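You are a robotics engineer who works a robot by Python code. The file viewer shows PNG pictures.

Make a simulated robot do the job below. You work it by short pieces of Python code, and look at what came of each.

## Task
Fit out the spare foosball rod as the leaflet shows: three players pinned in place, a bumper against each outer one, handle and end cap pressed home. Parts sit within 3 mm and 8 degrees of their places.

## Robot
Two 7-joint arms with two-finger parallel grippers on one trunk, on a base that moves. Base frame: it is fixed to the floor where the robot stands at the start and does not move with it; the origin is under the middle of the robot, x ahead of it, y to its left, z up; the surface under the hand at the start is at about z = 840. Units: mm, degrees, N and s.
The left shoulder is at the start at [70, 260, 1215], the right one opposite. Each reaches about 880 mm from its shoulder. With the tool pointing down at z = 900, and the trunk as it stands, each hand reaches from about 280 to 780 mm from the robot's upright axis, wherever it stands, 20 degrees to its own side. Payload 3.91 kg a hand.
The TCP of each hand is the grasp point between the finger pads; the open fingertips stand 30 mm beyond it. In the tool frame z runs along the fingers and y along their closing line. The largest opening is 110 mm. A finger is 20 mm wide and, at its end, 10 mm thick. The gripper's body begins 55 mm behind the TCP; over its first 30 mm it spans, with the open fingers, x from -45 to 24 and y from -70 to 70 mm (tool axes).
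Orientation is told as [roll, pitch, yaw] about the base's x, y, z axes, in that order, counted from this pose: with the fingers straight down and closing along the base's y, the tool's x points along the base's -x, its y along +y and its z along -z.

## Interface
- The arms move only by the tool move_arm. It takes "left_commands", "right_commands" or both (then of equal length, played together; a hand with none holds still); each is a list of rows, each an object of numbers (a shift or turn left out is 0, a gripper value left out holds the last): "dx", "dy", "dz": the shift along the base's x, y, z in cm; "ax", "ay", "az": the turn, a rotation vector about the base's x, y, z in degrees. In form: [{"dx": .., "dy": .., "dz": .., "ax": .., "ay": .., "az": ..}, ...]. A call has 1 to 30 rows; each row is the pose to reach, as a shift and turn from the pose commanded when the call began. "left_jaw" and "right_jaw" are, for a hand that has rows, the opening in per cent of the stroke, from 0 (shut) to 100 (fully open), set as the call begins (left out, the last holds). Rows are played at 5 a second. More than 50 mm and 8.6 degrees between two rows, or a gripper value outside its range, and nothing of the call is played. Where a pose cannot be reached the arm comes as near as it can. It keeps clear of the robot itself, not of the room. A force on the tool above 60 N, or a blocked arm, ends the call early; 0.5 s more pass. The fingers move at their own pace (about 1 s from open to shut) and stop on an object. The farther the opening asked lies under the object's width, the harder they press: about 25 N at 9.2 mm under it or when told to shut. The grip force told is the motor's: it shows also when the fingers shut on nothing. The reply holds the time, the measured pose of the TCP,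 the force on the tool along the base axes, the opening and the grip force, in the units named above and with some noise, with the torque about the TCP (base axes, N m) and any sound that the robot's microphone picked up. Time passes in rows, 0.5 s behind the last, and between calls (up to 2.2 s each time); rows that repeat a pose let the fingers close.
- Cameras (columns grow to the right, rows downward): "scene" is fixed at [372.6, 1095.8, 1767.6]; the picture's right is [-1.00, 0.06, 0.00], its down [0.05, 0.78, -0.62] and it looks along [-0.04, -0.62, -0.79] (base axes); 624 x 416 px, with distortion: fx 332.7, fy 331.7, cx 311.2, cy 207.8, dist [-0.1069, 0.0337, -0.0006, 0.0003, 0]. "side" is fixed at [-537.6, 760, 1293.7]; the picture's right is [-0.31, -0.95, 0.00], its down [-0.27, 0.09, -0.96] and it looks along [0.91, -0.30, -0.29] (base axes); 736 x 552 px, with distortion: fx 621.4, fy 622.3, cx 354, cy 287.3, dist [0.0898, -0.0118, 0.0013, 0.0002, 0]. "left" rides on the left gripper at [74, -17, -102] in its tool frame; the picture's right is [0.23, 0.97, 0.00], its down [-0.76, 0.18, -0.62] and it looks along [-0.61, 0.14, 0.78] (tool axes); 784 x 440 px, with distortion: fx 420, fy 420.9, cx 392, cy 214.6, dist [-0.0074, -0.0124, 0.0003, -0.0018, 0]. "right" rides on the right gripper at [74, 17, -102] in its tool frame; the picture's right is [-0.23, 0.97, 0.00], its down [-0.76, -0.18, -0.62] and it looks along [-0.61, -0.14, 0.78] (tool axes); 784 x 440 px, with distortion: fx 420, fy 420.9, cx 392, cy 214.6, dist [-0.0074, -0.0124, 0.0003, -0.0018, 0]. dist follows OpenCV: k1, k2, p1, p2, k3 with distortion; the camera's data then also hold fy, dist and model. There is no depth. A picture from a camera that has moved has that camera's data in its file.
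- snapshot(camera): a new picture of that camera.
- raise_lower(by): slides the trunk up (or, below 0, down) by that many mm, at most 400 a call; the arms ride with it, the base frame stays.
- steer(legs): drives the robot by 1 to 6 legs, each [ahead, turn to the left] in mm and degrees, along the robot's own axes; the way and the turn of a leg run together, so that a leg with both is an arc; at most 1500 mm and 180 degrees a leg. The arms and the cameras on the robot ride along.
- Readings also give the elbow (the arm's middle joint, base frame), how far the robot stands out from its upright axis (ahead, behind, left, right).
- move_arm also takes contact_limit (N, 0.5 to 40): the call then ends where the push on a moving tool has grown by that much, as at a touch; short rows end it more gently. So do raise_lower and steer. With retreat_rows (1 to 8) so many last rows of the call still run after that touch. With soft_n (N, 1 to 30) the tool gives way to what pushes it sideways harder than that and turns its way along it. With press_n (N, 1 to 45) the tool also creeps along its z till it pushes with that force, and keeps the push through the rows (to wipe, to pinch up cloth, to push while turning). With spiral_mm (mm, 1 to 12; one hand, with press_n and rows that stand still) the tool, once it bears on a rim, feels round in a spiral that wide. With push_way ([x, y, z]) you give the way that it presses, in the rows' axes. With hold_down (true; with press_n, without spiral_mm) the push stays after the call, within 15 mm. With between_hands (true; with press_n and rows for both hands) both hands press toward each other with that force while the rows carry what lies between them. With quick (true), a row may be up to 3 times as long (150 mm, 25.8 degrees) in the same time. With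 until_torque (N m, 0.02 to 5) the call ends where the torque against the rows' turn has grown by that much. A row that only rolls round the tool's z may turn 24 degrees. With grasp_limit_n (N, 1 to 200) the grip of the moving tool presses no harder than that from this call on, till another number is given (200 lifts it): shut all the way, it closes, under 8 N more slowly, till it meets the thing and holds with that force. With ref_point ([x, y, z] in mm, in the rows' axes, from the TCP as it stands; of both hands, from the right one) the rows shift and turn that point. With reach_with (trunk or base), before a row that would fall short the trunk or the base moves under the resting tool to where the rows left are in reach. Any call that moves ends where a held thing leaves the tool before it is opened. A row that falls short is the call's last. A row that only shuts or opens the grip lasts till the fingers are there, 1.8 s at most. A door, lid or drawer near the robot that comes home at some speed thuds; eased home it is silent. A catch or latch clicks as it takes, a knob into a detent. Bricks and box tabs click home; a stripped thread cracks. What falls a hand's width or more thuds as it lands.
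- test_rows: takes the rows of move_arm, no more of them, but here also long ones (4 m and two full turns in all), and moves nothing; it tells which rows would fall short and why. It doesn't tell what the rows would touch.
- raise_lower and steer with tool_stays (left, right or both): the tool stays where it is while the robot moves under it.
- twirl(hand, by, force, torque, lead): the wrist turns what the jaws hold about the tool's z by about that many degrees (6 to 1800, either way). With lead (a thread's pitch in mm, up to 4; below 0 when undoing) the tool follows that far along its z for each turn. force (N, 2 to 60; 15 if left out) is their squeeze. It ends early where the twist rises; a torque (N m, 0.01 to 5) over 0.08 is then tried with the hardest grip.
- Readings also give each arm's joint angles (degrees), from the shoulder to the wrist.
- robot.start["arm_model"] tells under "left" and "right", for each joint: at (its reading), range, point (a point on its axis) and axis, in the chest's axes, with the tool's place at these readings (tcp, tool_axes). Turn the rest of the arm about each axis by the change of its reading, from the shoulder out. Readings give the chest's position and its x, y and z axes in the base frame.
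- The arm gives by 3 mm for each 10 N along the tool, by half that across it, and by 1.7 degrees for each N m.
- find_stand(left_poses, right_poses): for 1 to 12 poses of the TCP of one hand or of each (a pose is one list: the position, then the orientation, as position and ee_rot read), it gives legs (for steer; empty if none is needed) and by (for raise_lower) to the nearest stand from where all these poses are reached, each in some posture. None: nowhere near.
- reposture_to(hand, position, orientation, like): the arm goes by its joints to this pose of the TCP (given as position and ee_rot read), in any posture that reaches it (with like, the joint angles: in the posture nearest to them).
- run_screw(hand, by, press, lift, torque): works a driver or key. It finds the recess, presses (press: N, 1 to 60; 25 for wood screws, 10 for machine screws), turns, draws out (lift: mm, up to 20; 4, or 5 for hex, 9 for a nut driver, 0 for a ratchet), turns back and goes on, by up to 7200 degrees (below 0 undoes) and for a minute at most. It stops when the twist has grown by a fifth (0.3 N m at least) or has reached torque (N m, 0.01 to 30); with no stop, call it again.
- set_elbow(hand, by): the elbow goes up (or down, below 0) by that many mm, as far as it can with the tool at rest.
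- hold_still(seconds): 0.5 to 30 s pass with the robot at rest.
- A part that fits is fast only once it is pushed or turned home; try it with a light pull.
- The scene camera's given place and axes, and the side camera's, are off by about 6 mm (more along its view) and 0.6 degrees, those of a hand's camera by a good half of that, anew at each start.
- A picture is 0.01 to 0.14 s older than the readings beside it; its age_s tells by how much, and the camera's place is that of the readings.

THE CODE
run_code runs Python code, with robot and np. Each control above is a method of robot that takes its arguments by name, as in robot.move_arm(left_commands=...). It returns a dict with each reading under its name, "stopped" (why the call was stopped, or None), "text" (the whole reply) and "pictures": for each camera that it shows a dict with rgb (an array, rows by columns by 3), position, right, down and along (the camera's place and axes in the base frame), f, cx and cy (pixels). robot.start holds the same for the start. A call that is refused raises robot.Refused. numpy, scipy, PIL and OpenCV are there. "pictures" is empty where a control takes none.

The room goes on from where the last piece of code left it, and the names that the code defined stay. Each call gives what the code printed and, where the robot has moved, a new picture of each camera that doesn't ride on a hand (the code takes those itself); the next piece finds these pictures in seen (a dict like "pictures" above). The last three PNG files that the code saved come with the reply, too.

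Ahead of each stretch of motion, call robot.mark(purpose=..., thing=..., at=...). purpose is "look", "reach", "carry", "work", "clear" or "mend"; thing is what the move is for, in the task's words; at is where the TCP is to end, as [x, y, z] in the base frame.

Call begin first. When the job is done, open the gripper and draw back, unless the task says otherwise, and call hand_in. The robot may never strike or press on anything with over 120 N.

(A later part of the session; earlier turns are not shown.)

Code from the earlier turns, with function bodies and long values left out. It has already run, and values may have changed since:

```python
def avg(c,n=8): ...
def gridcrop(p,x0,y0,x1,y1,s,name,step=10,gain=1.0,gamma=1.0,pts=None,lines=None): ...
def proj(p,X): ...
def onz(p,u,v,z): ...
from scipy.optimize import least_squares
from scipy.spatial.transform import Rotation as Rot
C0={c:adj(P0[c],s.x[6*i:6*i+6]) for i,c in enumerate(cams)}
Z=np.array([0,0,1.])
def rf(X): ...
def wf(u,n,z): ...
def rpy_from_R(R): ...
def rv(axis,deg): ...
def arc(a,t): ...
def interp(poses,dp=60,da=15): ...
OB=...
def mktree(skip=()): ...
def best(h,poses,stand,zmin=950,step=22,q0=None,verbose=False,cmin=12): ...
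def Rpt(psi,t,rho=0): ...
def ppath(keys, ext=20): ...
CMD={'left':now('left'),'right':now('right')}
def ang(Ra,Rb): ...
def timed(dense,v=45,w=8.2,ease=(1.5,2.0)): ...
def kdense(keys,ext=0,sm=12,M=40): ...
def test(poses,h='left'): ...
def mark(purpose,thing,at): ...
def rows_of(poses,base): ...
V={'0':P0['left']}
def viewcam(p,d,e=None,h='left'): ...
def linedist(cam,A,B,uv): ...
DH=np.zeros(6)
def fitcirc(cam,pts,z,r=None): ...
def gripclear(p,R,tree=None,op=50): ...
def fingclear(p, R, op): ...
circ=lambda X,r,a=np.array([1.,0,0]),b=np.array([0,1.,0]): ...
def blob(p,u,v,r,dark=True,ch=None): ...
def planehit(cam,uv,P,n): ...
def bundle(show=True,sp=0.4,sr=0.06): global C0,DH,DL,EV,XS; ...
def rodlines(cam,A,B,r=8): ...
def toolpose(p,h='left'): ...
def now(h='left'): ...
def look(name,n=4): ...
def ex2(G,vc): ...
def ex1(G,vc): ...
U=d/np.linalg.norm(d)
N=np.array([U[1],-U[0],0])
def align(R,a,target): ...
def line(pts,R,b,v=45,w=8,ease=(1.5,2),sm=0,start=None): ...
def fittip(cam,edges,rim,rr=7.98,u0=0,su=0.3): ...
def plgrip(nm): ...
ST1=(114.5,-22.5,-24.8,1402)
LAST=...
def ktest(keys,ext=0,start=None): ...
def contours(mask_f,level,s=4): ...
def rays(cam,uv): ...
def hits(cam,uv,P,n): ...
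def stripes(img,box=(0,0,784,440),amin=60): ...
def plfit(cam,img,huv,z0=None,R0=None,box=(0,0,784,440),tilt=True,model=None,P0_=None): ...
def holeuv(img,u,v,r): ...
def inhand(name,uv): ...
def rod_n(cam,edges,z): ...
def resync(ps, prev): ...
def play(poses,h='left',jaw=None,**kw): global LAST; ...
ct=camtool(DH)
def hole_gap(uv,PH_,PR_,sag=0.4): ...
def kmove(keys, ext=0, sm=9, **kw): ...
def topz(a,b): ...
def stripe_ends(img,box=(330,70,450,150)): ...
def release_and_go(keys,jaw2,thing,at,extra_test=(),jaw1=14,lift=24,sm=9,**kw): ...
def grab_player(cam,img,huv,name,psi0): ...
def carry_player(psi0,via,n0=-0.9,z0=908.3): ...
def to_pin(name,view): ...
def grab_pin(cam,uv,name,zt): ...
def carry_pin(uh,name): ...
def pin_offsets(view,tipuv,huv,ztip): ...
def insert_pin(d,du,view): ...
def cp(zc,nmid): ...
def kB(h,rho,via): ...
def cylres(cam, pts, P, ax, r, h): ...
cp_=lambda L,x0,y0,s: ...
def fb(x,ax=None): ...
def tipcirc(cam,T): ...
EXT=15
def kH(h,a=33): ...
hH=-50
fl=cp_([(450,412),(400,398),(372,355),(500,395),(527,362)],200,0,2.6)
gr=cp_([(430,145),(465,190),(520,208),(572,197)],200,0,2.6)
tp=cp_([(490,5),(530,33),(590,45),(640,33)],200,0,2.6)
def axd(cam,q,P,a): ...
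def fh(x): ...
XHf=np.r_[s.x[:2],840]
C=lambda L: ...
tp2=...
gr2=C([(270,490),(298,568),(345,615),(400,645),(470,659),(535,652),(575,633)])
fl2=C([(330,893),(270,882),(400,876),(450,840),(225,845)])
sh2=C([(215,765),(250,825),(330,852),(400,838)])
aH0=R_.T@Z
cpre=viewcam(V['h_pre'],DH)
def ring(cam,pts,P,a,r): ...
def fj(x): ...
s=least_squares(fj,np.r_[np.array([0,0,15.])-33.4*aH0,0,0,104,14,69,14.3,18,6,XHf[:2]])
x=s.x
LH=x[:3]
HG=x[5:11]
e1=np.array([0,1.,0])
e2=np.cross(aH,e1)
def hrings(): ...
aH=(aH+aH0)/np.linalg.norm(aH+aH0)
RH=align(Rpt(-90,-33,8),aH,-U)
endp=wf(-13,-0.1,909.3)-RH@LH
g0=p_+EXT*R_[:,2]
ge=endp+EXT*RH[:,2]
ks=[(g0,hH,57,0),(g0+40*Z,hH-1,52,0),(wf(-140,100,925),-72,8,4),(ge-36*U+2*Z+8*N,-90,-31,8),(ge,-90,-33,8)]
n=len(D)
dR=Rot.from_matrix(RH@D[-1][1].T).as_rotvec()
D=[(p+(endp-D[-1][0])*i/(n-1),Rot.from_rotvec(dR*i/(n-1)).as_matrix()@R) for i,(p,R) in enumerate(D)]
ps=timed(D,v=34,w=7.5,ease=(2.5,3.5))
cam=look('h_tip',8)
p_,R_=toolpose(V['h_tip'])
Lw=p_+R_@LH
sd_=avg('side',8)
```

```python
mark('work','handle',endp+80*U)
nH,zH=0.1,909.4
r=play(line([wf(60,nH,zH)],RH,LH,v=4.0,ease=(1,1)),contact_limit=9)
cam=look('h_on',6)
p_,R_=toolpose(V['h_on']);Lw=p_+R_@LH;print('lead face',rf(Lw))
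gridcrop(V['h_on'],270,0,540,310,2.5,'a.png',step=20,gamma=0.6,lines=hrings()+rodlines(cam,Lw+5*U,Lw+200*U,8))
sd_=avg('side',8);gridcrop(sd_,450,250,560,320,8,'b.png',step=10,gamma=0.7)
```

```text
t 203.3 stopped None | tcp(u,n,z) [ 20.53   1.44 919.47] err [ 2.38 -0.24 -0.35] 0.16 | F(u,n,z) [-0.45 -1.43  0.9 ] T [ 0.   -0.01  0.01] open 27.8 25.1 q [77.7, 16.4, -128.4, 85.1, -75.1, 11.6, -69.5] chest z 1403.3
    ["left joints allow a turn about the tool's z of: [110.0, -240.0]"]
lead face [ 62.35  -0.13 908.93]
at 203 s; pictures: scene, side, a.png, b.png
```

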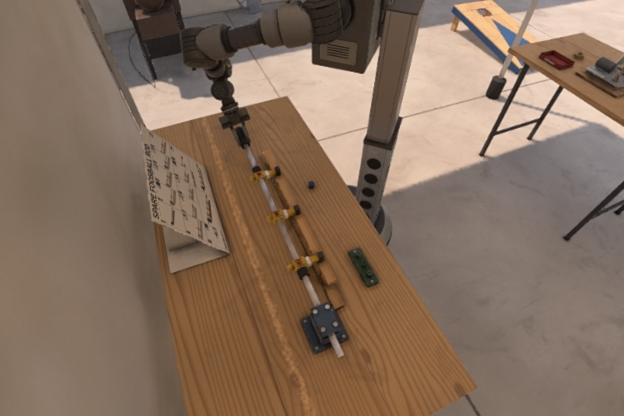

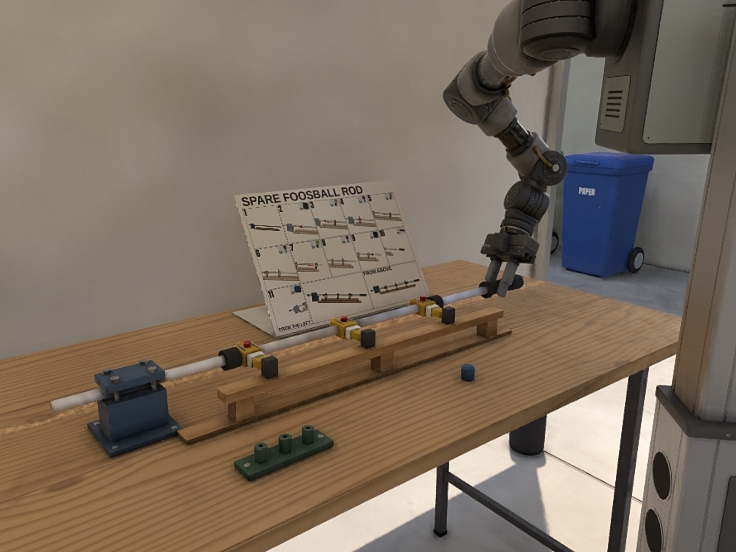

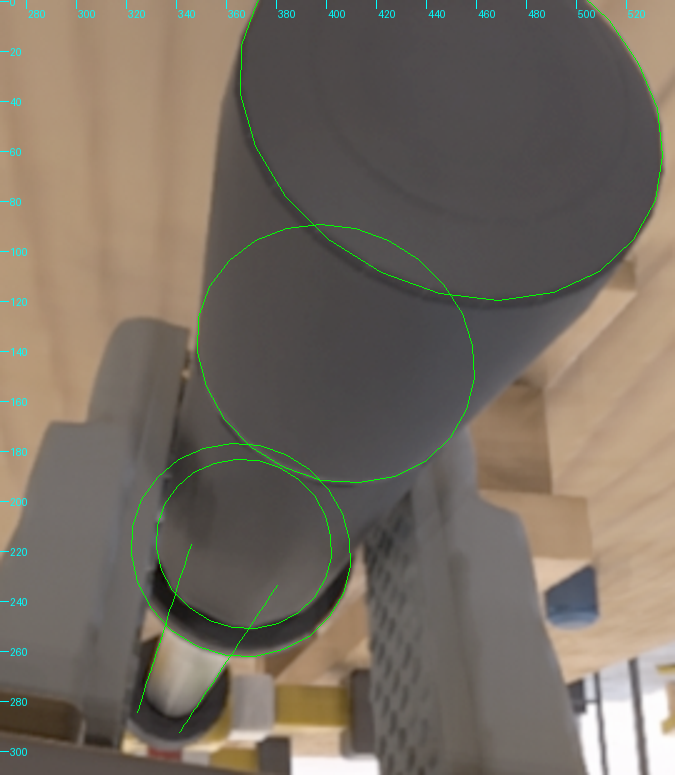

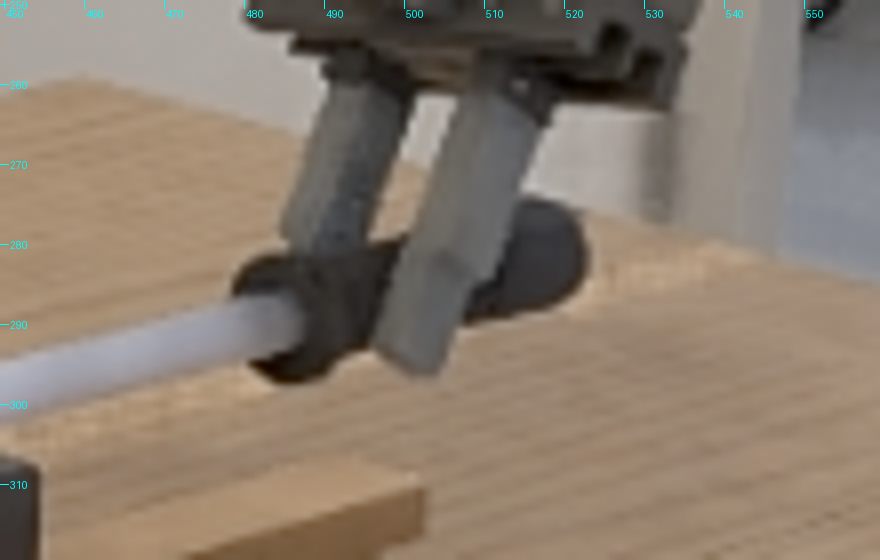

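```python
r=play(line([wf(92,nH-0.2,zH+0.1)],RH,LH,v=2.5,ease=(1,1)),contact_limit=30)
cam=look('h_press',6)
p_,R_=toolpose(V['h_press']);Lw=p_+R_@LH;print('lead face',rf(Lw),rf(CMD['left'][0]+CMD['left'][1]@LH))
gridcrop(V['h_press'],270,0,540,310,3,'a.png',step=20,gamma=0.6,lines=hrings())
sd_=avg('side',8);gridcrop(sd_,450,250,560,320,8,'b.png',step=10,gamma=0.7)
```

```text
t 206.4 stopped stopped in row 13 (left hand): the force on the tool changed by as much as was asked; the commanded pose now lies on the row's line, as far along as the tool got | tcp(u,n,z) [ 31.61   1.03 919.95] err [-0.   -0.57  0.09] 1.23 | F(u,n,z) [-3.24  2.57  0.9 ] T [ 0.16 -0.15  0.01] open 27.8 25.1 q [77.8, 18.9, -127.8, 88.3, -74.3, 9.8, -68.6] chest z 1403.3
    ["left joints allow a turn about the tool's z of: [110.0, -240.0]", 'heard: snap', "stopped in row 13 (left hand): the force on the tool changed by as much as was asked; the commanded pose now lies on the row's line, as far along as the tool got"]
lead face [ 73.24  -0.92 908.73] [ 73.46   0.02 909.44]
at 206 s; pictures: scene, side, a.png, b.png
```

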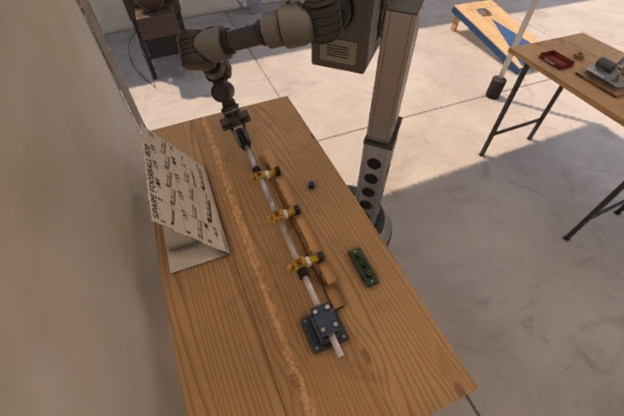

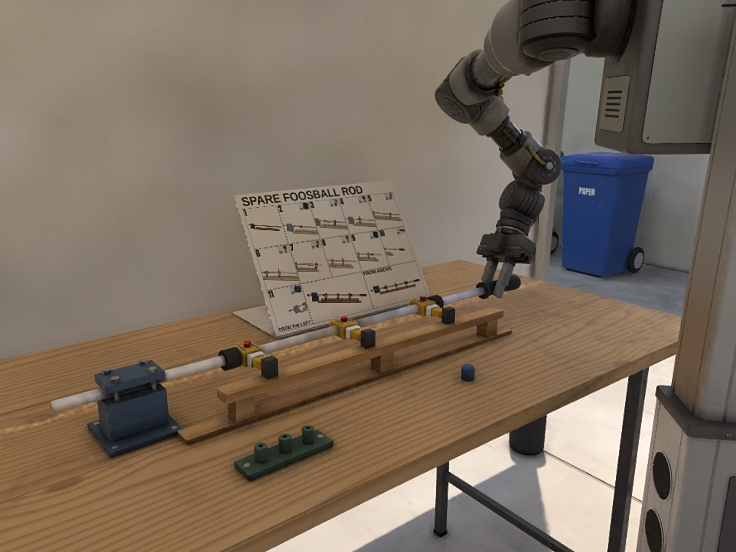

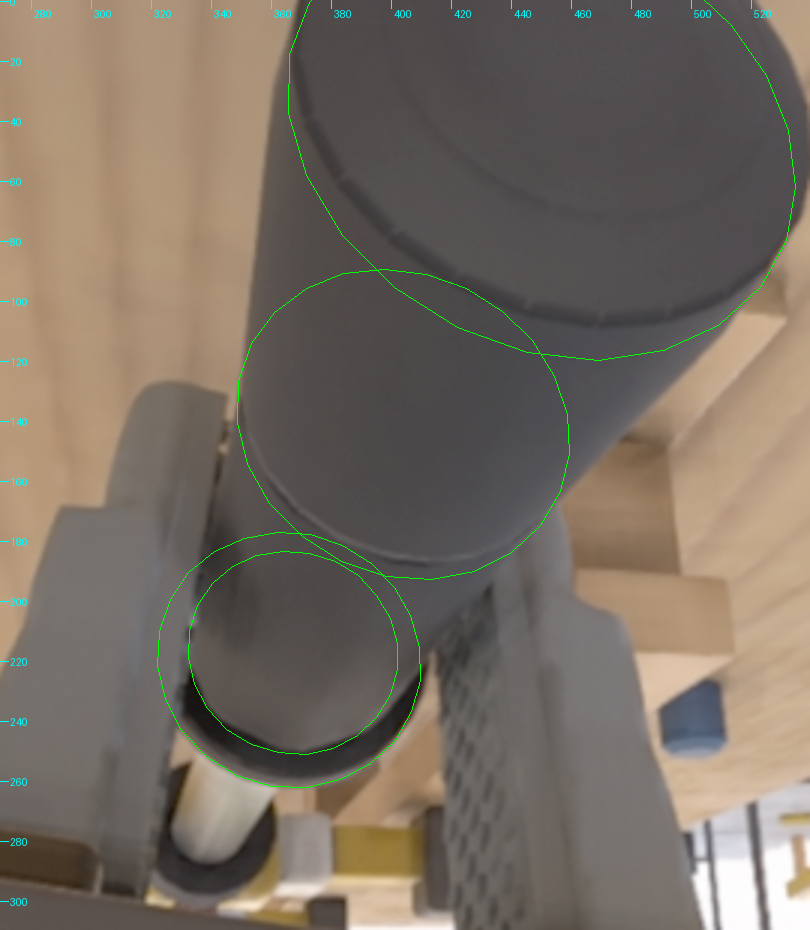

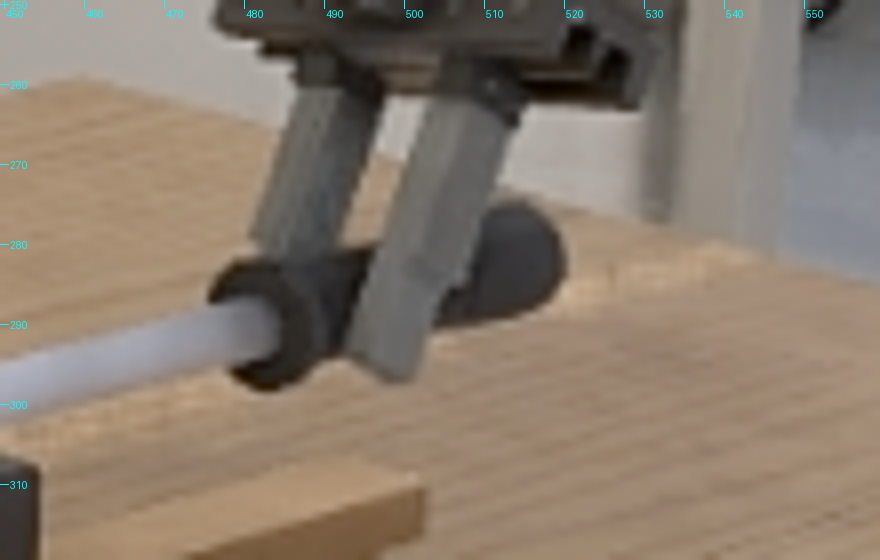

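```python
p_,R_=CMD['left']
q=p_-2.2*U
r=play([(p_-1.1*U,R_),(q,R_),(q,R_),(q,R_)])
cam=look('h_pull',6)
p2,R2=toolpose(V['h_pull']);print(rf(p2+R2@LH))
gridcrop(V['h_press'],310,220,420,305,6,'a.png',step=10,gamma=0.6);gridcrop(V['h_pull'],310,220,420,305,6,'b.png',step=10,gamma=0.6)
```

```text
t 207.6 stopped None | tcp(u,n,z) [ 31.89   1.35 919.81] err [ 2.47 -0.25 -0.05] 0.73 | F(u,n,z) [0.19 3.99 1.8 ] T [ 0.1  -0.24  0.21] open 27.8 25.1 q [77.7, 18.5, -128.0, 87.8, -74.7, 10.1, -68.7] chest z 1403.2
    ["left joints allow a turn about the tool's z of: [110.0, -240.0]"]
[ 73.6   -0.37 908.89]
at 208 s; pictures: scene, side, a.png, b.png
```

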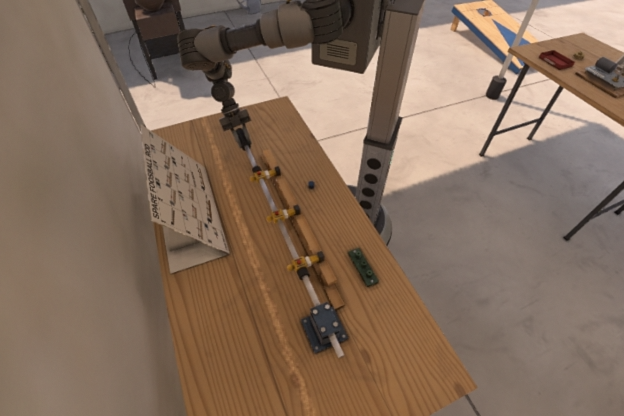

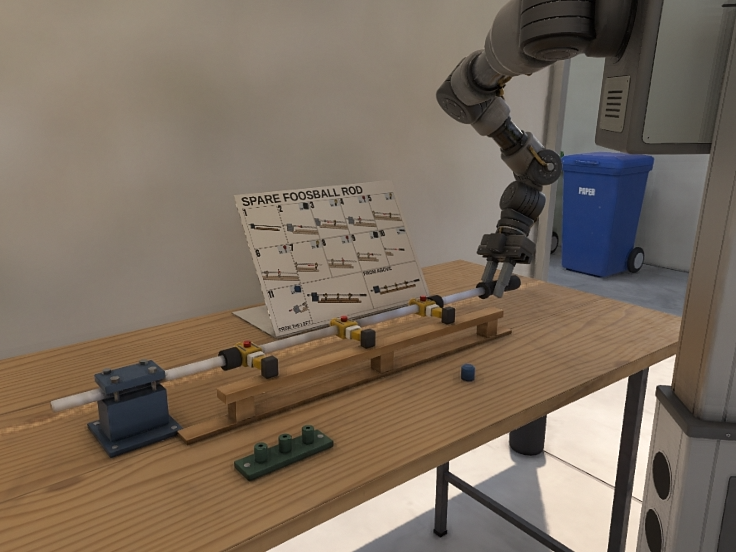

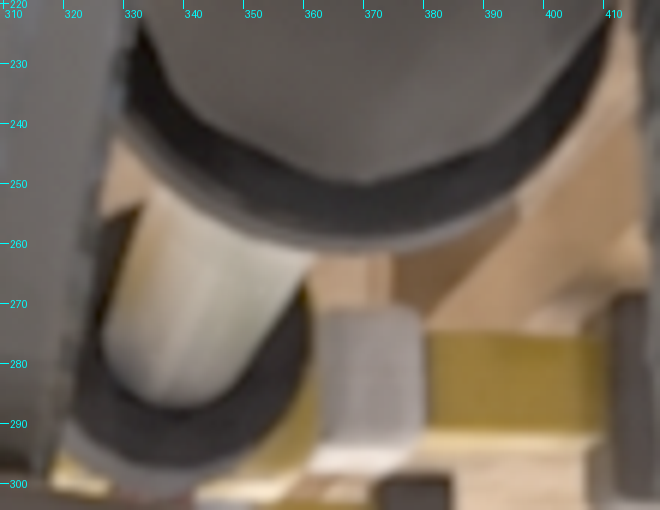

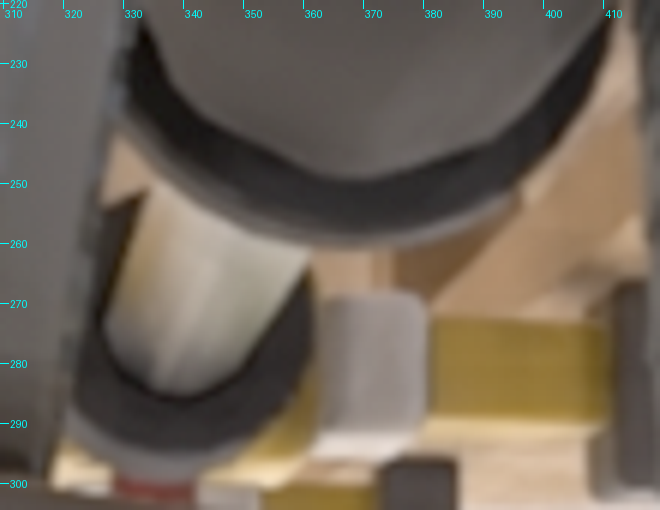

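```python
p_,R_=CMD['left']
q=p_-3.2*U+0.5*N
r=play([(p_-1.6*U,R_),(q,R_),(q,R_),(q,R_)])
cam=look('h_pull2',6)
p2,R2=toolpose(V['h_pull2']);print(rf(p2+R2@LH))
```

```text
t 208.4 stopped None | tcp(u,n,z) [ 31.43   1.06 920.17] err [ 5.21 -1.04  0.31] 0.56 | F(u,n,z) [ 4.6  -0.71  2.5 ] T [ 0.09 -0.25  0.04] open 27.8 25.0 q [77.6, 18.2, -128.1, 87.2, -74.9, 10.5, -69.0] chest z 1402.5
    ["left joints allow a turn about the tool's z of: [110.0, -240.0]"]
[ 73.21  -0.81 909.53]
at 208 s; pictures: scene, side
```

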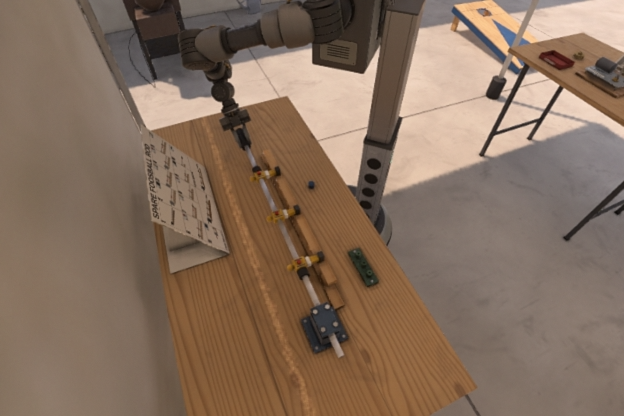

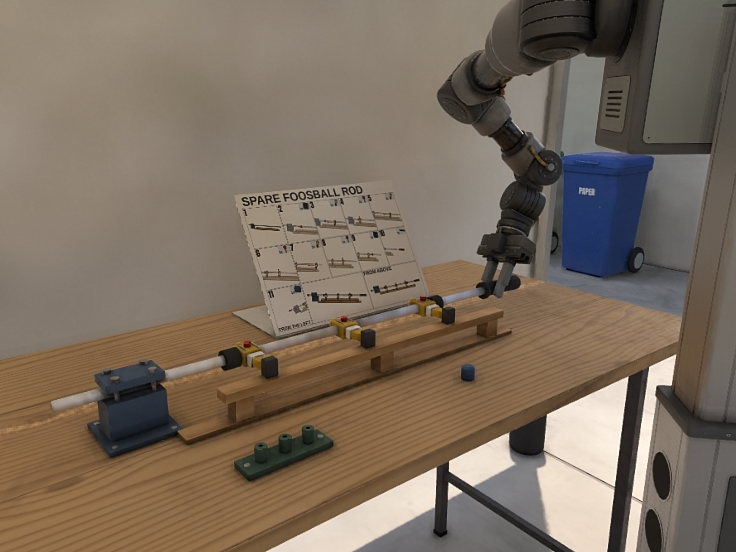

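```python
print(LAST['text'])
sc=C0['scene'] if isinstance(C0,dict) else C0[0]
for uv in [(481,156),(565,240),(384,245),(470,60),(494,98)]: print(uv,rf(onz(sc,*uv,0)))
print('other table corner',rf(onz(sc,511,47,750)),rf(onz(sc,620,115,750)))
print('robot axis',rf([ST1[0],ST1[1],0]))
XC=wf(299,-173,856);XE=wf(912,0,909)
R1=Rpt(-65,57);R2=Rpt(90,-33)
P=[list(XC-20*R1[:,2])+list(rpy_from_R(R1)),list(XE+25*U-20*R2[:,2])+list(rpy_from_R(R2)),list(XE-20*U-20*R2[:,2])+list(rpy_from_R(R2))]
print(robot.find_stand(left_poses=[[float(v) for v in p] for p in P])['text'])
```

```text
t: 208.4
left_position: [574.4, 75.6, 919.9]
left_ee_rot: [9.8, -32.6, 104.3]
left_ft_force: [-2.2, 4.1, 2.5]
left_mean force: [-1.2, 3.65, 1.97]
left_ft_torque: [-0.27, 0.0, 0.04]
left_opening: 27.8
left_grasp_force: 25.0
left_joint angles: [77.6, 18.2, -128.1, 87.2, -74.9, 10.5, -69.0]
left_elbow: [648.7, 118.6, 1307.7]
right_position: [514.0, -243.3, 1405.9]
right_ee_rot: [0.0, 0.0, -24.9]
right_ft_force: [0.6, -0.1, 0.4]
right_mean force: [-0.3, -0.09, -0.42]
right_ft_torque: [0.02, -0.02, 0.0]
right_opening: 110.1
right_grasp_force: 0.1
right_joint angles: [144.6, 1.8, -118.3, 97.5, -55.7, 50.8, -172.4]
right_elbow: [287.3, -375.1, 1705.5]
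left joints allow a turn about the tool's z of: [110.0, -240.0]
trunk travel left (down, up): [-913.0, 27.0]
robot x, y, heading: [117.3, -25.6, -25.0]
stands out: [547.0, 284.0, 437.0, 330.0]
chest position: [114.9, -23.9, 1402.5]
chest axes: [[0.908, -0.4189, 0.0004], [0.4189, 0.908, -0.0003], [-0.0003, 0.0004, 1.0]]
(481, 156) [ -168.06 -1843.69     0.  ]
(565, 240) [  693.98 -1836.96     0.  ]
(384, 245) [ 238.68 -697.5     0.  ]
(470, 60) [-1445.59 -2828.63     0.  ]
(494, 98) [ -766.02 -2544.56    -0.  ]
other table corner [ -433.66 -1980.65   750.  ] [  391.88 -1989.31   750.  ]
robot axis [  91.74 -465.27    0.  ]
legs: [[0.0, -53.1], [-375.0, 0.0], [0.0, 53.1]]
by: -100.0
at 208 s; pictures: scene, side
```

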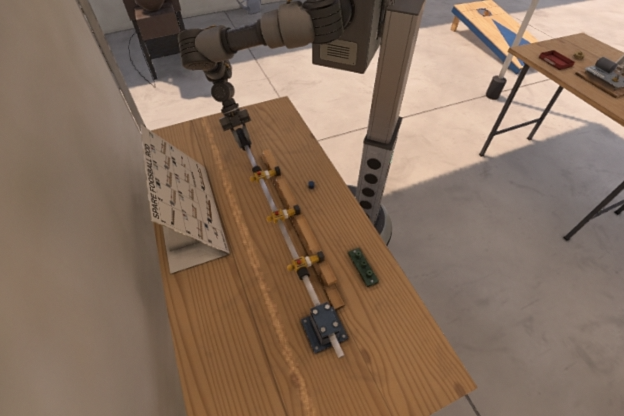

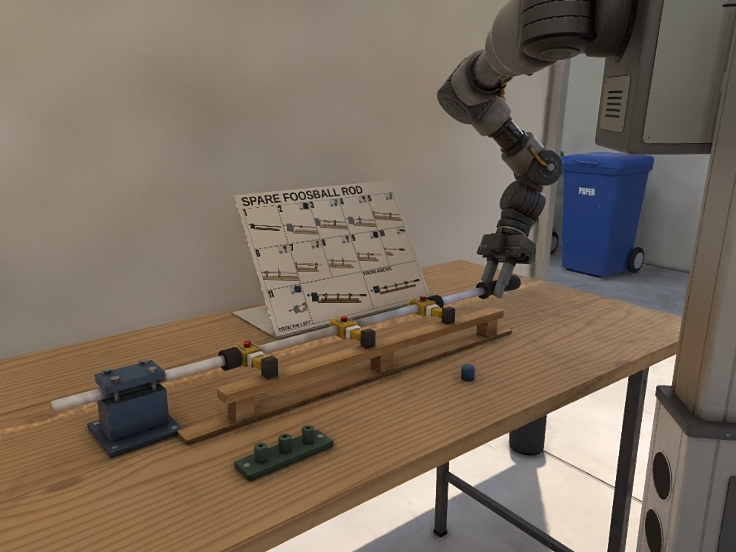

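```python
import time
def stand_after(st,d,t):
    x,y,tt=arc(d,t);Rb=rv([0,0,1],st[2]);p=Rb@np.array([x,y,0]);return (st[0]+p[0],st[1]+p[1],st[2]+tt,st[3])
def colclear(st):
    Rb=rv([0,0,1],st[2]);return min(-301-rf(Rb@np.array([x,y,0])+[st[0],st[1],0])[1] for x in(-185,-60) for y in(-70,70))
def capkeys(opt,h,rho):
    if opt=='A':
        R0=Rpt(h,57)
        return [(XC-50*R0[:,2]+20*Z,h,57,0),(XC,h,57,0),(XC+110*Z,h,50,0),(wf(650,-150,990),0,10,0),(wf(945,-60,950),90,-30,rho),(wf(940,0,909),90,-33,rho),(wf(890,0,909),90,-33,rho)]
    R0=Rpt(h,-30)
    return [(XC-60*R0[:,2],h,-30,0),(XC,h,-30,0),(XC+110*Z,h,-25,0),(wf(650,-150,990),(h-90)/2,15,0),(wf(945,-60,950),-90,57,rho),(wf(940,0,909),-90,60,rho),(wf(890,0,909),-90,60,rho)]
t0=time.time();res=[]
for d in (-350,-450,-550,-650):
  for t in (-40,-60,-80,-100):
    st_=stand_after(ST1,d,t);cc=min(colclear(stand_after(ST1,d*f,t*f)) for f in np.linspace(0.1,1,10))
    sh=rf(rv([0,0,1],st_[2])@np.array([70,260,0])+[st_[0],st_[1],0])
    out=[]
    for opt in 'AB':
        ks=capkeys(opt,-70,0)
        out.append((opt,max(best('left',ppath(capkeys(opt,-70,rho)[-2:]),st_)[0] for rho in (0,15,30)),max(best('left',ppath(capkeys(opt,h,0)[:2]),st_)[0] for h in (-50,-90))))
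    print(d,t,'axis',np.round(rf([st_[0],st_[1],0])[:2]),'col',round(cc),'shoulder',np.round(sh[:2]),out)
print(time.time()-t0)
```

```text
-350 -40 axis [ 400. -615.] col 176 shoulder [ 357. -349.] [('A', -2, 18), ('B', -2, 28)]
-350 -60 axis [ 413. -556.] col 142 shoulder [ 282. -321.] [('A', -2, 4), ('B', -2, 24)]
-350 -80 axis [ 412. -498.] col 35 shoulder [ 208. -322.] [('A', -2, -2), ('B', -2, 22)]
-350 -100 axis [ 398. -443.] col -49 shoulder [ 146. -347.] [('A', -2, -2), ('B', -2, 27)]
-450 -40 axis [ 489. -657.] col 183 shoulder [ 445. -391.] [('A', -2, 22), ('B', -2, 25)]
-450 -60 axis [ 505. -582.] col 168 shoulder [ 374. -347.] [('A', -2, 12), ('B', -2, 30)]
-450 -80 axis [ 504. -507.] col 44 shoulder [ 300. -331.] [('A', -2, 3), ('B', -2, 23)]
-450 -100 axis [ 486. -436.] col -56 shoulder [ 234. -341.] [('A', -2, -2), ('B', -2, 25)]
-550 -40 axis [ 577. -700.] col 190 shoulder [ 534. -434.] [('A', -2, 30), ('B', -2, 24)]
-550 -60 axis [ 597. -608.] col 186 shoulder [ 465. -373.] [('A', -2, 14), ('B', -2, 30)]
-550 -80 axis [ 596. -516.] col 54 shoulder [ 392. -341.] [('A', -2, 10), ('B', -2, 30)]
-550 -100 axis [ 573. -430.] col -62 shoulder [ 321. -335.] [('A', -2, 2), ('B', -2, 28)]
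-650 -40 axis [ 665. -742.] col 197 shoulder [ 622. -477.] [('A', -2, 30), ('B', -2, 16)]
-650 -60 axis [ 689. -634.] col 193 shoulder [ 557. -399.] [('A', -2, 21), ('B', -2, 26)]
-650 -80 axis [ 687. -526.] col 63 shoulder [ 483. -350.] [('A', -2, 9), ('B', -2, 30)]
-650 -100 axis [ 661. -423.] col -69 shoulder [ 409. -328.] [('A', -2, 5), ('B', -2, 30)]
6.31735634803772
at 208 s; pictures: none, as the robot has not moved
```

```python
def legs_end(st,legs,f=1.0):
    out=[]
    for d,t in legs:
        out+=[stand_after(st,d*g,t*g) for g in np.linspace(0.1,1,10)];st=out[-1]
    return out
cands=[[(d,t)] for d in (-750,-850,-950) for t in (-60,-70,-80)]+[[(-200,-65),(d,t)] for d in (-350,-450,-550) for t in (20,40,60)]
for legs in cands:
    S=legs_end(ST1,legs);st_=S[-1];cc=min(colclear(s) for s in S)
    sh=rf(rv([0,0,1],st_[2])@np.array([70,260,0])+[st_[0],st_[1],0]);out=[]
    for opt in 'AB':
        out.append((opt,[best('left',ppath(capkeys(opt,-70,rho)[-2:]),st_)[0] for rho in (0,15,30)],[best('left',ppath(capkeys(opt,h,0)[:2]),st_)[0] for h in (-50,-90)]))
    print(legs,'axis',np.round(rf([st_[0],st_[1],0])[:2]),'col',round(cc),'sh',np.round(sh[:2]),out)
for opt in 'AB': print(opt,[(h,best('left',ppath(capkeys(opt,h,0)[:3]),ST1)[0]) for h in (-135,-90,-45,0,45,90,135,180)])
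```

```text
[(-750, -60)] axis [ 781. -660.] col 200 sh [ 649. -425.] [('A', [-1, -2, -2], [20, 30]), ('B', [-2, -2, -2], [10, 10])]
[(-750, -70)] axis [ 783. -597.] col 157 sh [ 613. -389.] [('A', [-2, -2, -2], [14, 22]), ('B', [-2, -2, -2], [27, 18])]
[(-750, -80)] axis [ 779. -535.] col 72 sh [ 575. -359.] [('A', [-2, -2, -2], [6, 18]), ('B', [-2, -2, -2], [30, 22])]
[(-850, -60)] axis [ 873. -686.] col 207 sh [ 741. -451.] [('A', [5, 5, -2], [30, 30]), ('B', [-2, -2, -2], [-2, -2])]
[(-850, -70)] axis [ 876. -615.] col 174 sh [ 705. -406.] [('A', [0, -2, -2], [27, 30]), ('B', [-2, -2, -2], [12, 13])]
[(-850, -80)] axis [ 870. -544.] col 81 sh [ 666. -369.] [('A', [-2, -2, -1], [19, 25]), ('B', [-2, -2, -2], [28, 16])]
[(-950, -60)] axis [ 965. -712.] col 213 sh [ 833. -477.] [('A', [14, 7, -2], [30, 30]), ('B', [13, -2, -2], [-2, -2])]
[(-950, -70)] axis [ 968. -632.] col 192 sh [ 798. -424.] [('A', [11, 3, 7], [30, 30]), ('B', [9, 11, -2], [-2, -2])]
[(-950, -80)] axis [ 962. -554.] col 91 sh [ 758. -378.] [('A', [4, -2, 2], [30, 30]), ('B', [4, 8, -2], [-2, -2])]
[(-200, -65), (-350, 20)] axis [ 620. -453.] col 66 sh [ 553. -192.] [('A', [-2, -2, 4], [1, 7]), ('B', [-2, -2, -2], [30, 21])]
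[(-200, -65), (-350, 40)] axis [ 619. -514.] col 81 sh [ 646. -246.] [('A', [16, 19, 15], [6, 26]), ('B', [8, 12, 5], [23, 15])]
[(-200, -65), (-350, 60)] axis [ 604. -571.] col 81 sh [ 721. -329.] [('A', [12, 15, 30], [8, 30]), ('B', [26, 28, 17], [8, 7])]
[(-200, -65), (-450, 20)] axis [ 718. -437.] col 54 sh [ 652. -176.] [('A', [10, 14, 13], [3, 13]), ('B', [0, 0, 6], [28, 17])]
[(-200, -65), (-450, 40)] axis [ 717. -515.] col 78 sh [ 744. -247.] [('A', [21, 25, 27], [14, 30]), ('B', [6, 7, 10], [7, 9])]
[(-200, -65), (-450, 60)] axis [ 698. -589.] col 81 sh [ 815. -347.] [('A', [30, 20, 30], [25, 30]), ('B', [30, 30, 30], [-2, -2])]
[(-200, -65), (-550, 20)] axis [ 816. -421.] col 40 sh [ 750. -160.] [('A', [18, 22, 24], [8, 27]), ('B', [3, 1, 0], [18, 9])]
[(-200, -65), (-550, 40)] axis [ 815. -516.] col 74 sh [ 842. -248.] [('A', [27, 30, 30], [28, 30]), ('B', [14, 15, 15], [-2, -2])]
[(-200, -65), (-550, 60)] axis [ 792. -607.] col 81 sh [ 909. -365.] [('A', [26, 30, 30], [23, 30]), ('B', [30, 30, 30], [-2, -2])]
A [(-135, 3), (-90, 9), (-45, 10), (0, 2), (45, -2), (90, -2), (135, 10), (180, -2)]
B [(-135, -2), (-90, -2), (-45, -2), (0, 3), (45, 3), (90, 3), (135, -2), (180, -2)]
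at 208 s; pictures: none, as the robot has not moved
```

```python
LEGS=[(-200,-65),(-450,50)]
S=legs_end(ST1,LEGS);ST2=S[-1];print(ST2,rf([ST2[0],ST2[1],0]),min(colclear(s) for s in S))
OB['handle']=np.array([wf(u,15*np.cos(a),909+15*np.sin(a)) for u in np.arange(-40,75,6) for a in np.linspace(0,6.28,10)])
TREE=mktree()
def ride(p,R,s0,s1):
    Rr=rv([0,0,1],s1[2]-s0[2]);return Rr@(p-np.array([s0[0],s0[1],0]))+np.array([s1[0],s1[1],0]),Rr@R
for hC in (-60,-75,-90):
    print(hC,[best('left',ppath(capkeys('A',hC,rho)),ST2)[0] for rho in (0,15,30)])
hC=-75;R0=Rpt(hC,57);park=XC-90*R0[:,2]+105*Z
gp,Rp_=ride(park,R0,ST2,ST1);print('park before drive',rf(gp),hC+ST1[2]-ST2[2])
for s in S[1::2]:
    p,R=ride(gp-20*Rp_[:,2],Rp_,ST1,s);print(np.round(rf(p)),gripclear(p,R),np.round(rf([s[0],s[1],0])[:2]),round(colclear(s)),'right hand',np.round(rf(ride(np.array([514,-243,1406.]),R,ST1,s)[0])))
p_,R_=CMD['left'];g0=p_+20*R_[:,2];psi1=hC+ST1[2]-ST2[2]
ks=[(g0,-90,-33,8),(g0-62*R_[:,2],-90,-33,8),(gp+30*U+0*Z,-75,15,2),(gp,psi1,57,0)]
ps=kmove(ks,ext=20,sm=9,v=36,w=8,ease=(3.5,3));print(len(ps))
for q in ps: print(np.round(rf(q[0]),1),gripclear(*q,op=50))
test(ps)
```

```text
(np.float64(-173.42506668446634), np.float64(531.2956144994499), np.float64(-39.8), 1402) [ 709.73 -552.89    0.  ] 80.90151504264355
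-60 [-2, -2, -2]
-75 [-2, -2, -2]
-90 [-2, -2, -2]
park before drive [-141.31  -29.76 1010.02] -60.0
[-186. -124. 1021.] [156, 162, 172, 237, 171, 188] [ 123. -491.] 163 right hand [-278. -271. 1406.]
[-225. -220. 1021.] [230, 232, 232, 300, 248, 188] [ 158. -508.] 162 right hand [-281. -385. 1406.]
[-241. -323. 1021.] [300, 302, 300, 369, 329, 188] [ 197. -517.] 154 right hand [-259. -496. 1406.]
[-234. -427. 1021.] [372, 372, 366, 439, 410, 188] [ 237. -518.] 127 right hand [-212. -599. 1406.]
[-203. -526. 1021.] [444, 436, 427, 508, 488, 188] [ 276. -509.] 81 right hand [-143. -689. 1406.]
[-112. -421. 1021.] [327, 320, 316, 401, 365, 188] [ 363. -487.] 87 right hand [ -81. -592. 1406.]
[  -4. -333. 1021.] [239, 240, 243, 313, 255, 188] [ 453. -480.] 110 right hand [  -3. -506. 1406.]
[ 118. -265. 1021.] [187, 197, 207, 268, 183, 188] [ 542. -489.] 131 right hand [  89. -436. 1406.]
[ 250. -219. 1021.] [165, 177, 191, 249, 145, 188] [ 629. -514.] 169 right hand [ 192. -383. 1406.]
[ 388. -197. 1021.] [159, 174, 190, 243, 129, 188] [ 710. -553.] 222 right hand [ 302. -348. 1406.]
17
[ 23.5   2.7 924. ] [32, 82, 77, 56, 0, 102]
[ 15.2   4.4 936.4] [45, 95, 92, 71, 0, 115]
[  1.1   6.8 956.9] [66, 115, 117, 96, 3, 137]
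[-20.4   3.9 977.7] [95, 138, 150, 131, 22, 169]
[-36.8  -1.4 989.2] [114, 150, 170, 154, 33, 186]
[-52.   -7.2 998.8] [128, 159, 184, 173, 44, 202]
[ -66.7  -13.2 1007.5] [138, 166, 194, 189, 54, 215]
[ -80.6  -19.1 1015.4] [143, 170, 198, 203, 65, 225]
[ -92.9  -24.4 1021.7] [146, 170, 198, 213, 77, 229]
[-102.4  -28.5 1025.8] [146, 167, 195, 219, 87, 229]
[-108.9  -31.2 1027.3] [142, 161, 189, 221, 94, 225]
[-113.2  -33.1 1026.9] [136, 153, 179, 218, 98, 219]
[-116.9  -34.6 1025.6] [129, 143, 168, 214, 102, 212]
[-120.6  -36.  1023.9] [121, 132, 156, 209, 106, 204]
[-124.   -37.2 1022.3] [115, 124, 146, 204, 108, 196]
[-126.1  -37.9 1021.3] [111, 119, 140, 201, 108, 190]
[-126.8  -38.1 1020.9] [110, 117, 138, 200, 108, 188]
left hand would fall short: row 15 (row 15: the arm can't take that pose from this posture; short by 3.0 mm and 5.0 degrees; another posture of the arm reaches the last pose; with reach_with the robot looks for a place from which the rows are in reach)
at 208 s; pictures: scene, side
```

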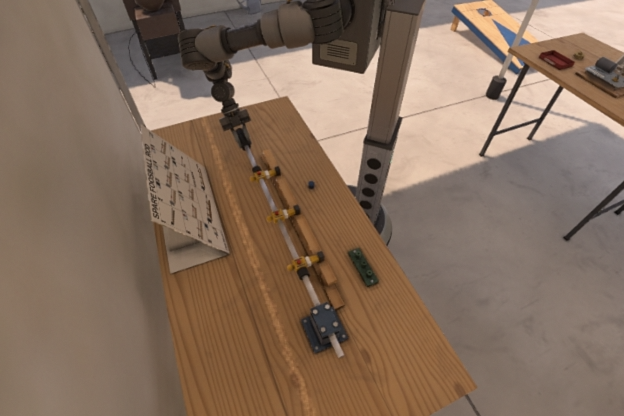

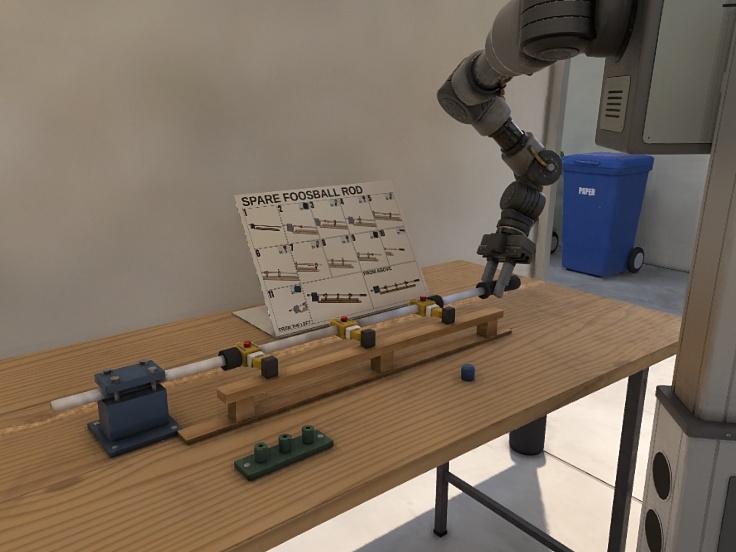

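```python
dpsi=ST1[2]-ST2[2]
def back(k): # key at ST2 -> pose at ST1
    R=Rpt(*k[1:]);return ride(k[0]-20*R[:,2],R,ST2,ST1)
def capk(h,rho,zp=80,bk=90):
    R0=Rpt(h,57)
    return [(XC-bk*R0[:,2]+zp*Z,h,57,0),(XC-45*R0[:,2]+20*Z,h,57,0),(XC,h,57,0),(XC+70*Z,h,52,0),(wf(430,-80,990),-35,25,0),(wf(660,-5,1000),20,0,0),(wf(900,10,990),78,-25,rho),(wf(945,0,915),90,-33,rho),(wf(890,0,909),90,-33,rho)]
for hC in (-60,-75,-90):
  for rho in (0,15):
    K=capk(hC,rho);m,path=best('left',ppath(K),ST2)
    gp,Rp_=ride(K[0][0],Rpt(hC,57),ST2,ST1)
    ks=[(g0,-90,-33,8),(g0-62*R_[:,2],-90,-33,8),(gp+30*U,-78,15,2),(gp,hC+dpsi,57,0)]
    ps=kmove(ks,ext=20,sm=9,v=36,w=8,ease=(3.5,3))
    fut=[ride(p,R,ST2,ST1) for p,R in ppath(K)][1:]
    print(hC,rho,m,len(fut),np.round(rf(gp)),end=' ');test(ps[2::2]+[ps[-1]]+fut)
```

```text
-60 0 3 10 [-153.  -45.  985.] left hand would fall short: row 7, 8, 9, 10, 14, 15, 16, 17, 18, 19 (row 7: joint 5 at its end (1 is at the shoulder); short by 2.0 mm and 3.0 degrees; another posture of the arm reaches the last pose; with reach_with the robot looks for a place from which the rows are in reach)
-60 15 3 10 [-153.  -45.  985.] left hand would fall short: row 7, 8, 9, 10, 14, 15, 16, 17, 18, 19 (row 7: joint 5 at its end (1 is at the shoulder); short by 2.0 mm and 3.0 degrees; another posture of the arm reaches the last pose; with reach_with the robot looks for a place from which the rows are in reach)
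-75 0 -1 11 [-141.  -30.  985.] left hand would fall short: row 15, 16, 17, 18, 19, 20 (row 15: joint 6 at its end (1 is at the shoulder); short by 39.0 mm and 11.0 degrees; another posture of the arm reaches the last pose; with reach_with the robot looks for a place from which the rows are in reach)
-75 15 -1 11 [-141.  -30.  985.] left hand would fall short: row 15, 16, 17, 18, 19, 20 (row 15: joint 6 at its end (1 is at the shoulder); short by 39.0 mm and 11.0 degrees; another posture of the arm reaches the last pose; with reach_with the robot looks for a place from which the rows are in reach)
-90 0 -1 11 [-134.  -12.  985.] every row is in reach
-90 15 -1 11 [-134.  -12.  985.] every row is in reach
at 208 s; pictures: scene, side
```

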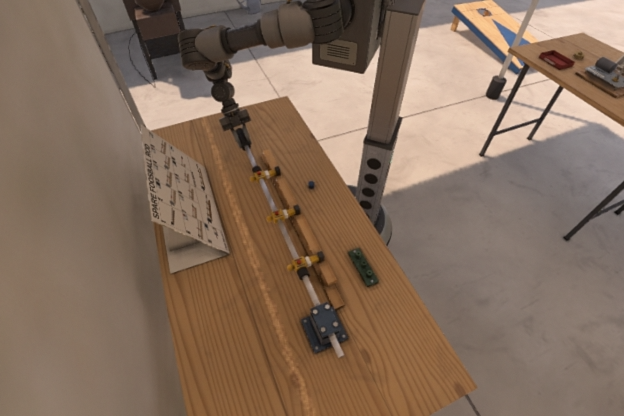

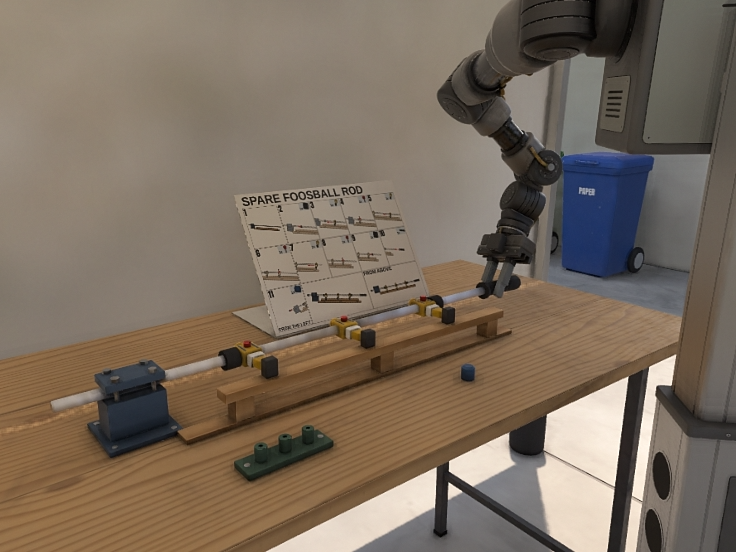

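```python
def capk2(h,rho,v1,v2,v3):
    R0=Rpt(h,57)
    return [(XC-90*R0[:,2]+80*Z,h,57,0),(XC-45*R0[:,2]+20*Z,h,57,0),(XC,h,57,0),(XC+65*Z,h,50,0),v1,v2,v3,(wf(945,0,915),90,-33,rho),(wf(890,0,909),90,-33,rho)]
opts={}
for h in (-90,-100):
  for i,(v1,v2,v3) in enumerate([
     ((wf(400,-80,985),-60,15,0),(wf(660,30,990),0,-10,0),(wf(900,40,985),70,-25,0)),
     ((wf(400,-60,985),-60,10,0),(wf(660,70,985),10,0,0),(wf(920,70,975),75,-25,0)),
     ((wf(420,-90,975),-65,15,0),(wf(660,-70,975),0,-15,0),(wf(900,-60,970),70,-25,0)),
     ((wf(400,-80,985),-70,10,0),(wf(660,0,985),-30,-15,0),(wf(930,0,985),50,-20,0))]):
    K=capk2(h,10,v1,v2,v3);m,path=best('left',ppath(K),ST2);opts[h,i]=K
    gp,Rp_=ride(K[0][0],Rpt(h,57),ST2,ST1)
    ks=[(g0,-90,-33,8),(g0-62*R_[:,2],-90,-33,8),(gp+30*U,-84,15,2),(gp,h+dpsi,57,0)]
    ps=kmove(ks,ext=20,sm=9,v=36,w=8,ease=(3.5,3))
    ok=[]
    for du,dn,dt in ((0,0,0),(15,-15,1.5),(-15,15,-1.5)):
        o=du*U+dn*N;S2=(ST2[0]+o[0],ST2[1]+o[1],ST2[2]+dt,1402)
        fut=[ride(p,R,S2,ST1) for p,R in interp(ppath(K),110,22)][1:]
        rows=ps[3::4]+[ps[-1]]+fut
        if len(rows)>30: rows=[rows[int(round(j))] for j in np.linspace(0,len(rows)-1,30)]
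        ok.append('every row' in robot.test_rows(left_commands=rows_of(rows,CMD['left']))['text'])
    print(h,i,m,len(rows),ok)
m,path=best('left',ppath(opts[-90,1]),ST2,verbose=3)
```

```text
-90 0 23 25 [True, True, True]
-90 1 23 26 [True, True, True]
-90 2 18 25 [True, True, True]
-90 3 20 26 [True, True, True]
-100 0 23 25 [True, True, True]
-100 1 23 26 [True, True, True]
-100 2 18 27 [True, True, True]
-100 3 20 26 [True, True, True]
[ 391. -173.  996.] [  59.   45. -123.  120.   38.  -45. -122.   24.] [ 706.   40. 1239.] 164 [119, 125, 141, 208, 97, 163]
[ 363. -173.  933.] [  50.   40. -114.  105.   32.  -38. -119.   33.] [ 702.   13. 1193.] 112 [63, 76, 87, 148, 59, 99]
[ 316. -173.  867.] [  44.   31. -107.   86.   26.  -29. -115.   40.] [ 675.  -30. 1152.] 64 [41, 61, 55, 91, 50, 34]
[ 314. -173.  934.] [  59.   35. -114.  101.   10.  -42. -100.   33.] [ 645.   11. 1223.] 135 [70, 85, 99, 153, 60, 110]
[ 348. -133.  961.] [  73.   35. -115.  108.  -27.  -46.  -59.   32.] [ 619.   32. 1296.] 182 [98, 115, 139, 175, 40, 151]
[381. -90. 988.] [  84.   35. -116.  107.  -51.  -31.  -32.   31.] [ 604.   37. 1352.] 222 [127, 155, 181, 181, 62, 189]
[ 424.  -51. 1005.] [  90.   38. -121.  106.  -57.  -17.  -19.   26.] [ 619.   48. 1388.] 232 [141, 172, 198, 186, 62, 214]
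[ 488.  -19. 1005.] [  90.   47. -121.  111.  -60.  -17.   -6.   24.] [ 675.   70. 1387.] 227 [140, 169, 196, 185, 57, 216]
[ 552.   15. 1005.] [  91.   57. -123.  113.  -60.  -15.    3.   24.] [ 741.   83. 1391.] 225 [140, 168, 196, 191, 57, 217]
[ 617.   48. 1005.] [  92.   68. -124.  112.  -60.  -12.    9.   23.] [ 814.   84. 1391.] 229 [142, 169, 197, 205, 66, 218]
[ 689.   71. 1004.] [  90.   81. -121.  110.  -60.   -8.   13.   24.] [ 897.   68. 1386.] 220 [127, 160, 184, 180, 61, 216]
[ 778.   73. 1000.] [ 62.  95. -98. 108. -51.   3.  18.  33.] [ 983.   29. 1400.] 209 [118, 151, 176, 162, 38, 208]
[860.  73. 996.] [ 40. 104. -97. 103. -24.  16.  27.  41.] [1012.    5. 1448.] 211 [125, 153, 181, 175, 42, 200]
[928.  72. 993.] [ -9. 104. -89.  96.  27.  25.  51.  43.] [ 966.   33. 1462.] 233 [143, 173, 200, 192, 63, 192]
[949.  20. 947.] [-22.  93. -89.  90.  45.  25.  65.  39.] [ 980.   31. 1394.] 194 [108, 136, 164, 168, 30, 134]
[901.   3. 926.] [-17.  91. -86.  95.  38.  21.  65.  46.] [ 981.   30. 1380.] 147 [63, 94, 119, 113, 0, 108]
at 208 s; pictures: scene, side
```

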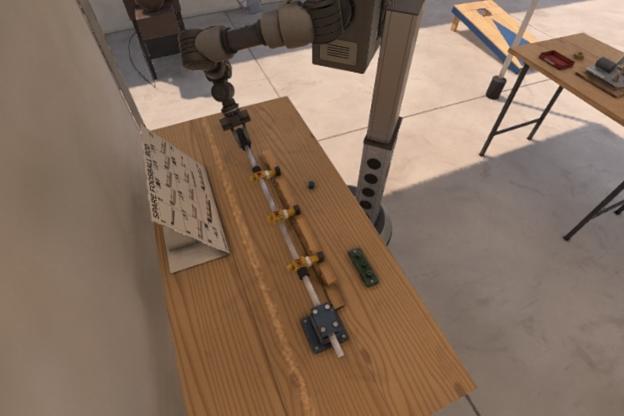

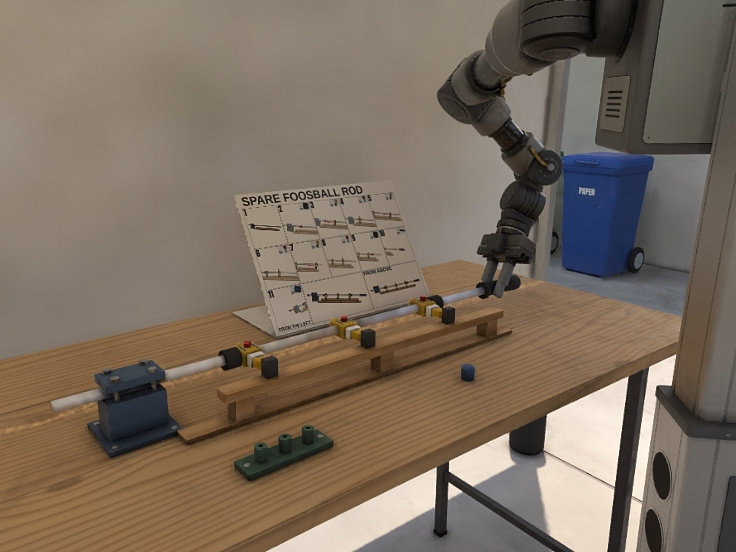

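```python
hC=-90;K=opts[-90,0]
p_,R_=CMD['left'];g0=p_+20*R_[:,2]
gp,Rp_=ride(K[0][0],Rpt(hC,57),ST2,ST1)
ks=[(g0,-90,-33,8),(g0-62*R_[:,2],-90,-33,8),(gp+30*U,-84,15,2),(gp,hC+dpsi,57,0)]
ps=kmove(ks,ext=20,sm=9,v=36,w=8,ease=(3.5,3))
print([min(gripclear(*q,op=48)[:5]) for q in ps])
print([min(gripclear(*ride(*ps[-1],ST1,s),op=48)[:5]) for s in S])
if 'every row' in test(ps)['text']:
    mark('clear','handle',ps[-1][0]);r=play([CMD['left']],jaw=48);look('h_rel')
    r=play(ps);cam=look('h_away')
    gridcrop(V['h_rel'],270,0,560,310,2.5,'a.png',step=20,gamma=0.6)
```

```text
[0, 0, 2, 19, 26, 33, 40, 49, 60, 70, 77, 83, 88, 90, 88, 82, 80]
[88, 114, 147, 181, 214, 249, 286, 323, 361, 398, 340, 283, 230, 192, 166, 145, 131, 115, 104, 97]
every row is in reach
t 209.8 stopped None | tcp(u,n,z) [ 31.43   1.39 919.98] err [ 5.21 -0.71  0.12] 0.61 | F(u,n,z) [ 0.16  0.16 -0.8 ] T [-0.03 -0.01 -0.01] open 47.7 0.0 q [77.7, 18.4, -128.1, 87.4, -74.8, 10.4, -69.0] chest z 1403.7
    ["left joints allow a turn about the tool's z of: [110.0, -240.0]"]
t 214.1 stopped None | tcp(u,n,z) [-116.56  -16.97  995.86] err [ 1.   -1.07 -0.05] 0.2 | F(u,n,z) [-0.17  0.47 -0.4 ] T [-0.02  0.    0.  ] open 47.7 0.2 q [48.7, 48.0, -108.0, 120.3, 29.8, -43.9, -126.3] chest z 1401.4
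    ["left joints allow a turn about the tool's z of: [50.0, -300.0]"]
at 214 s; pictures: scene, side, a.png
```

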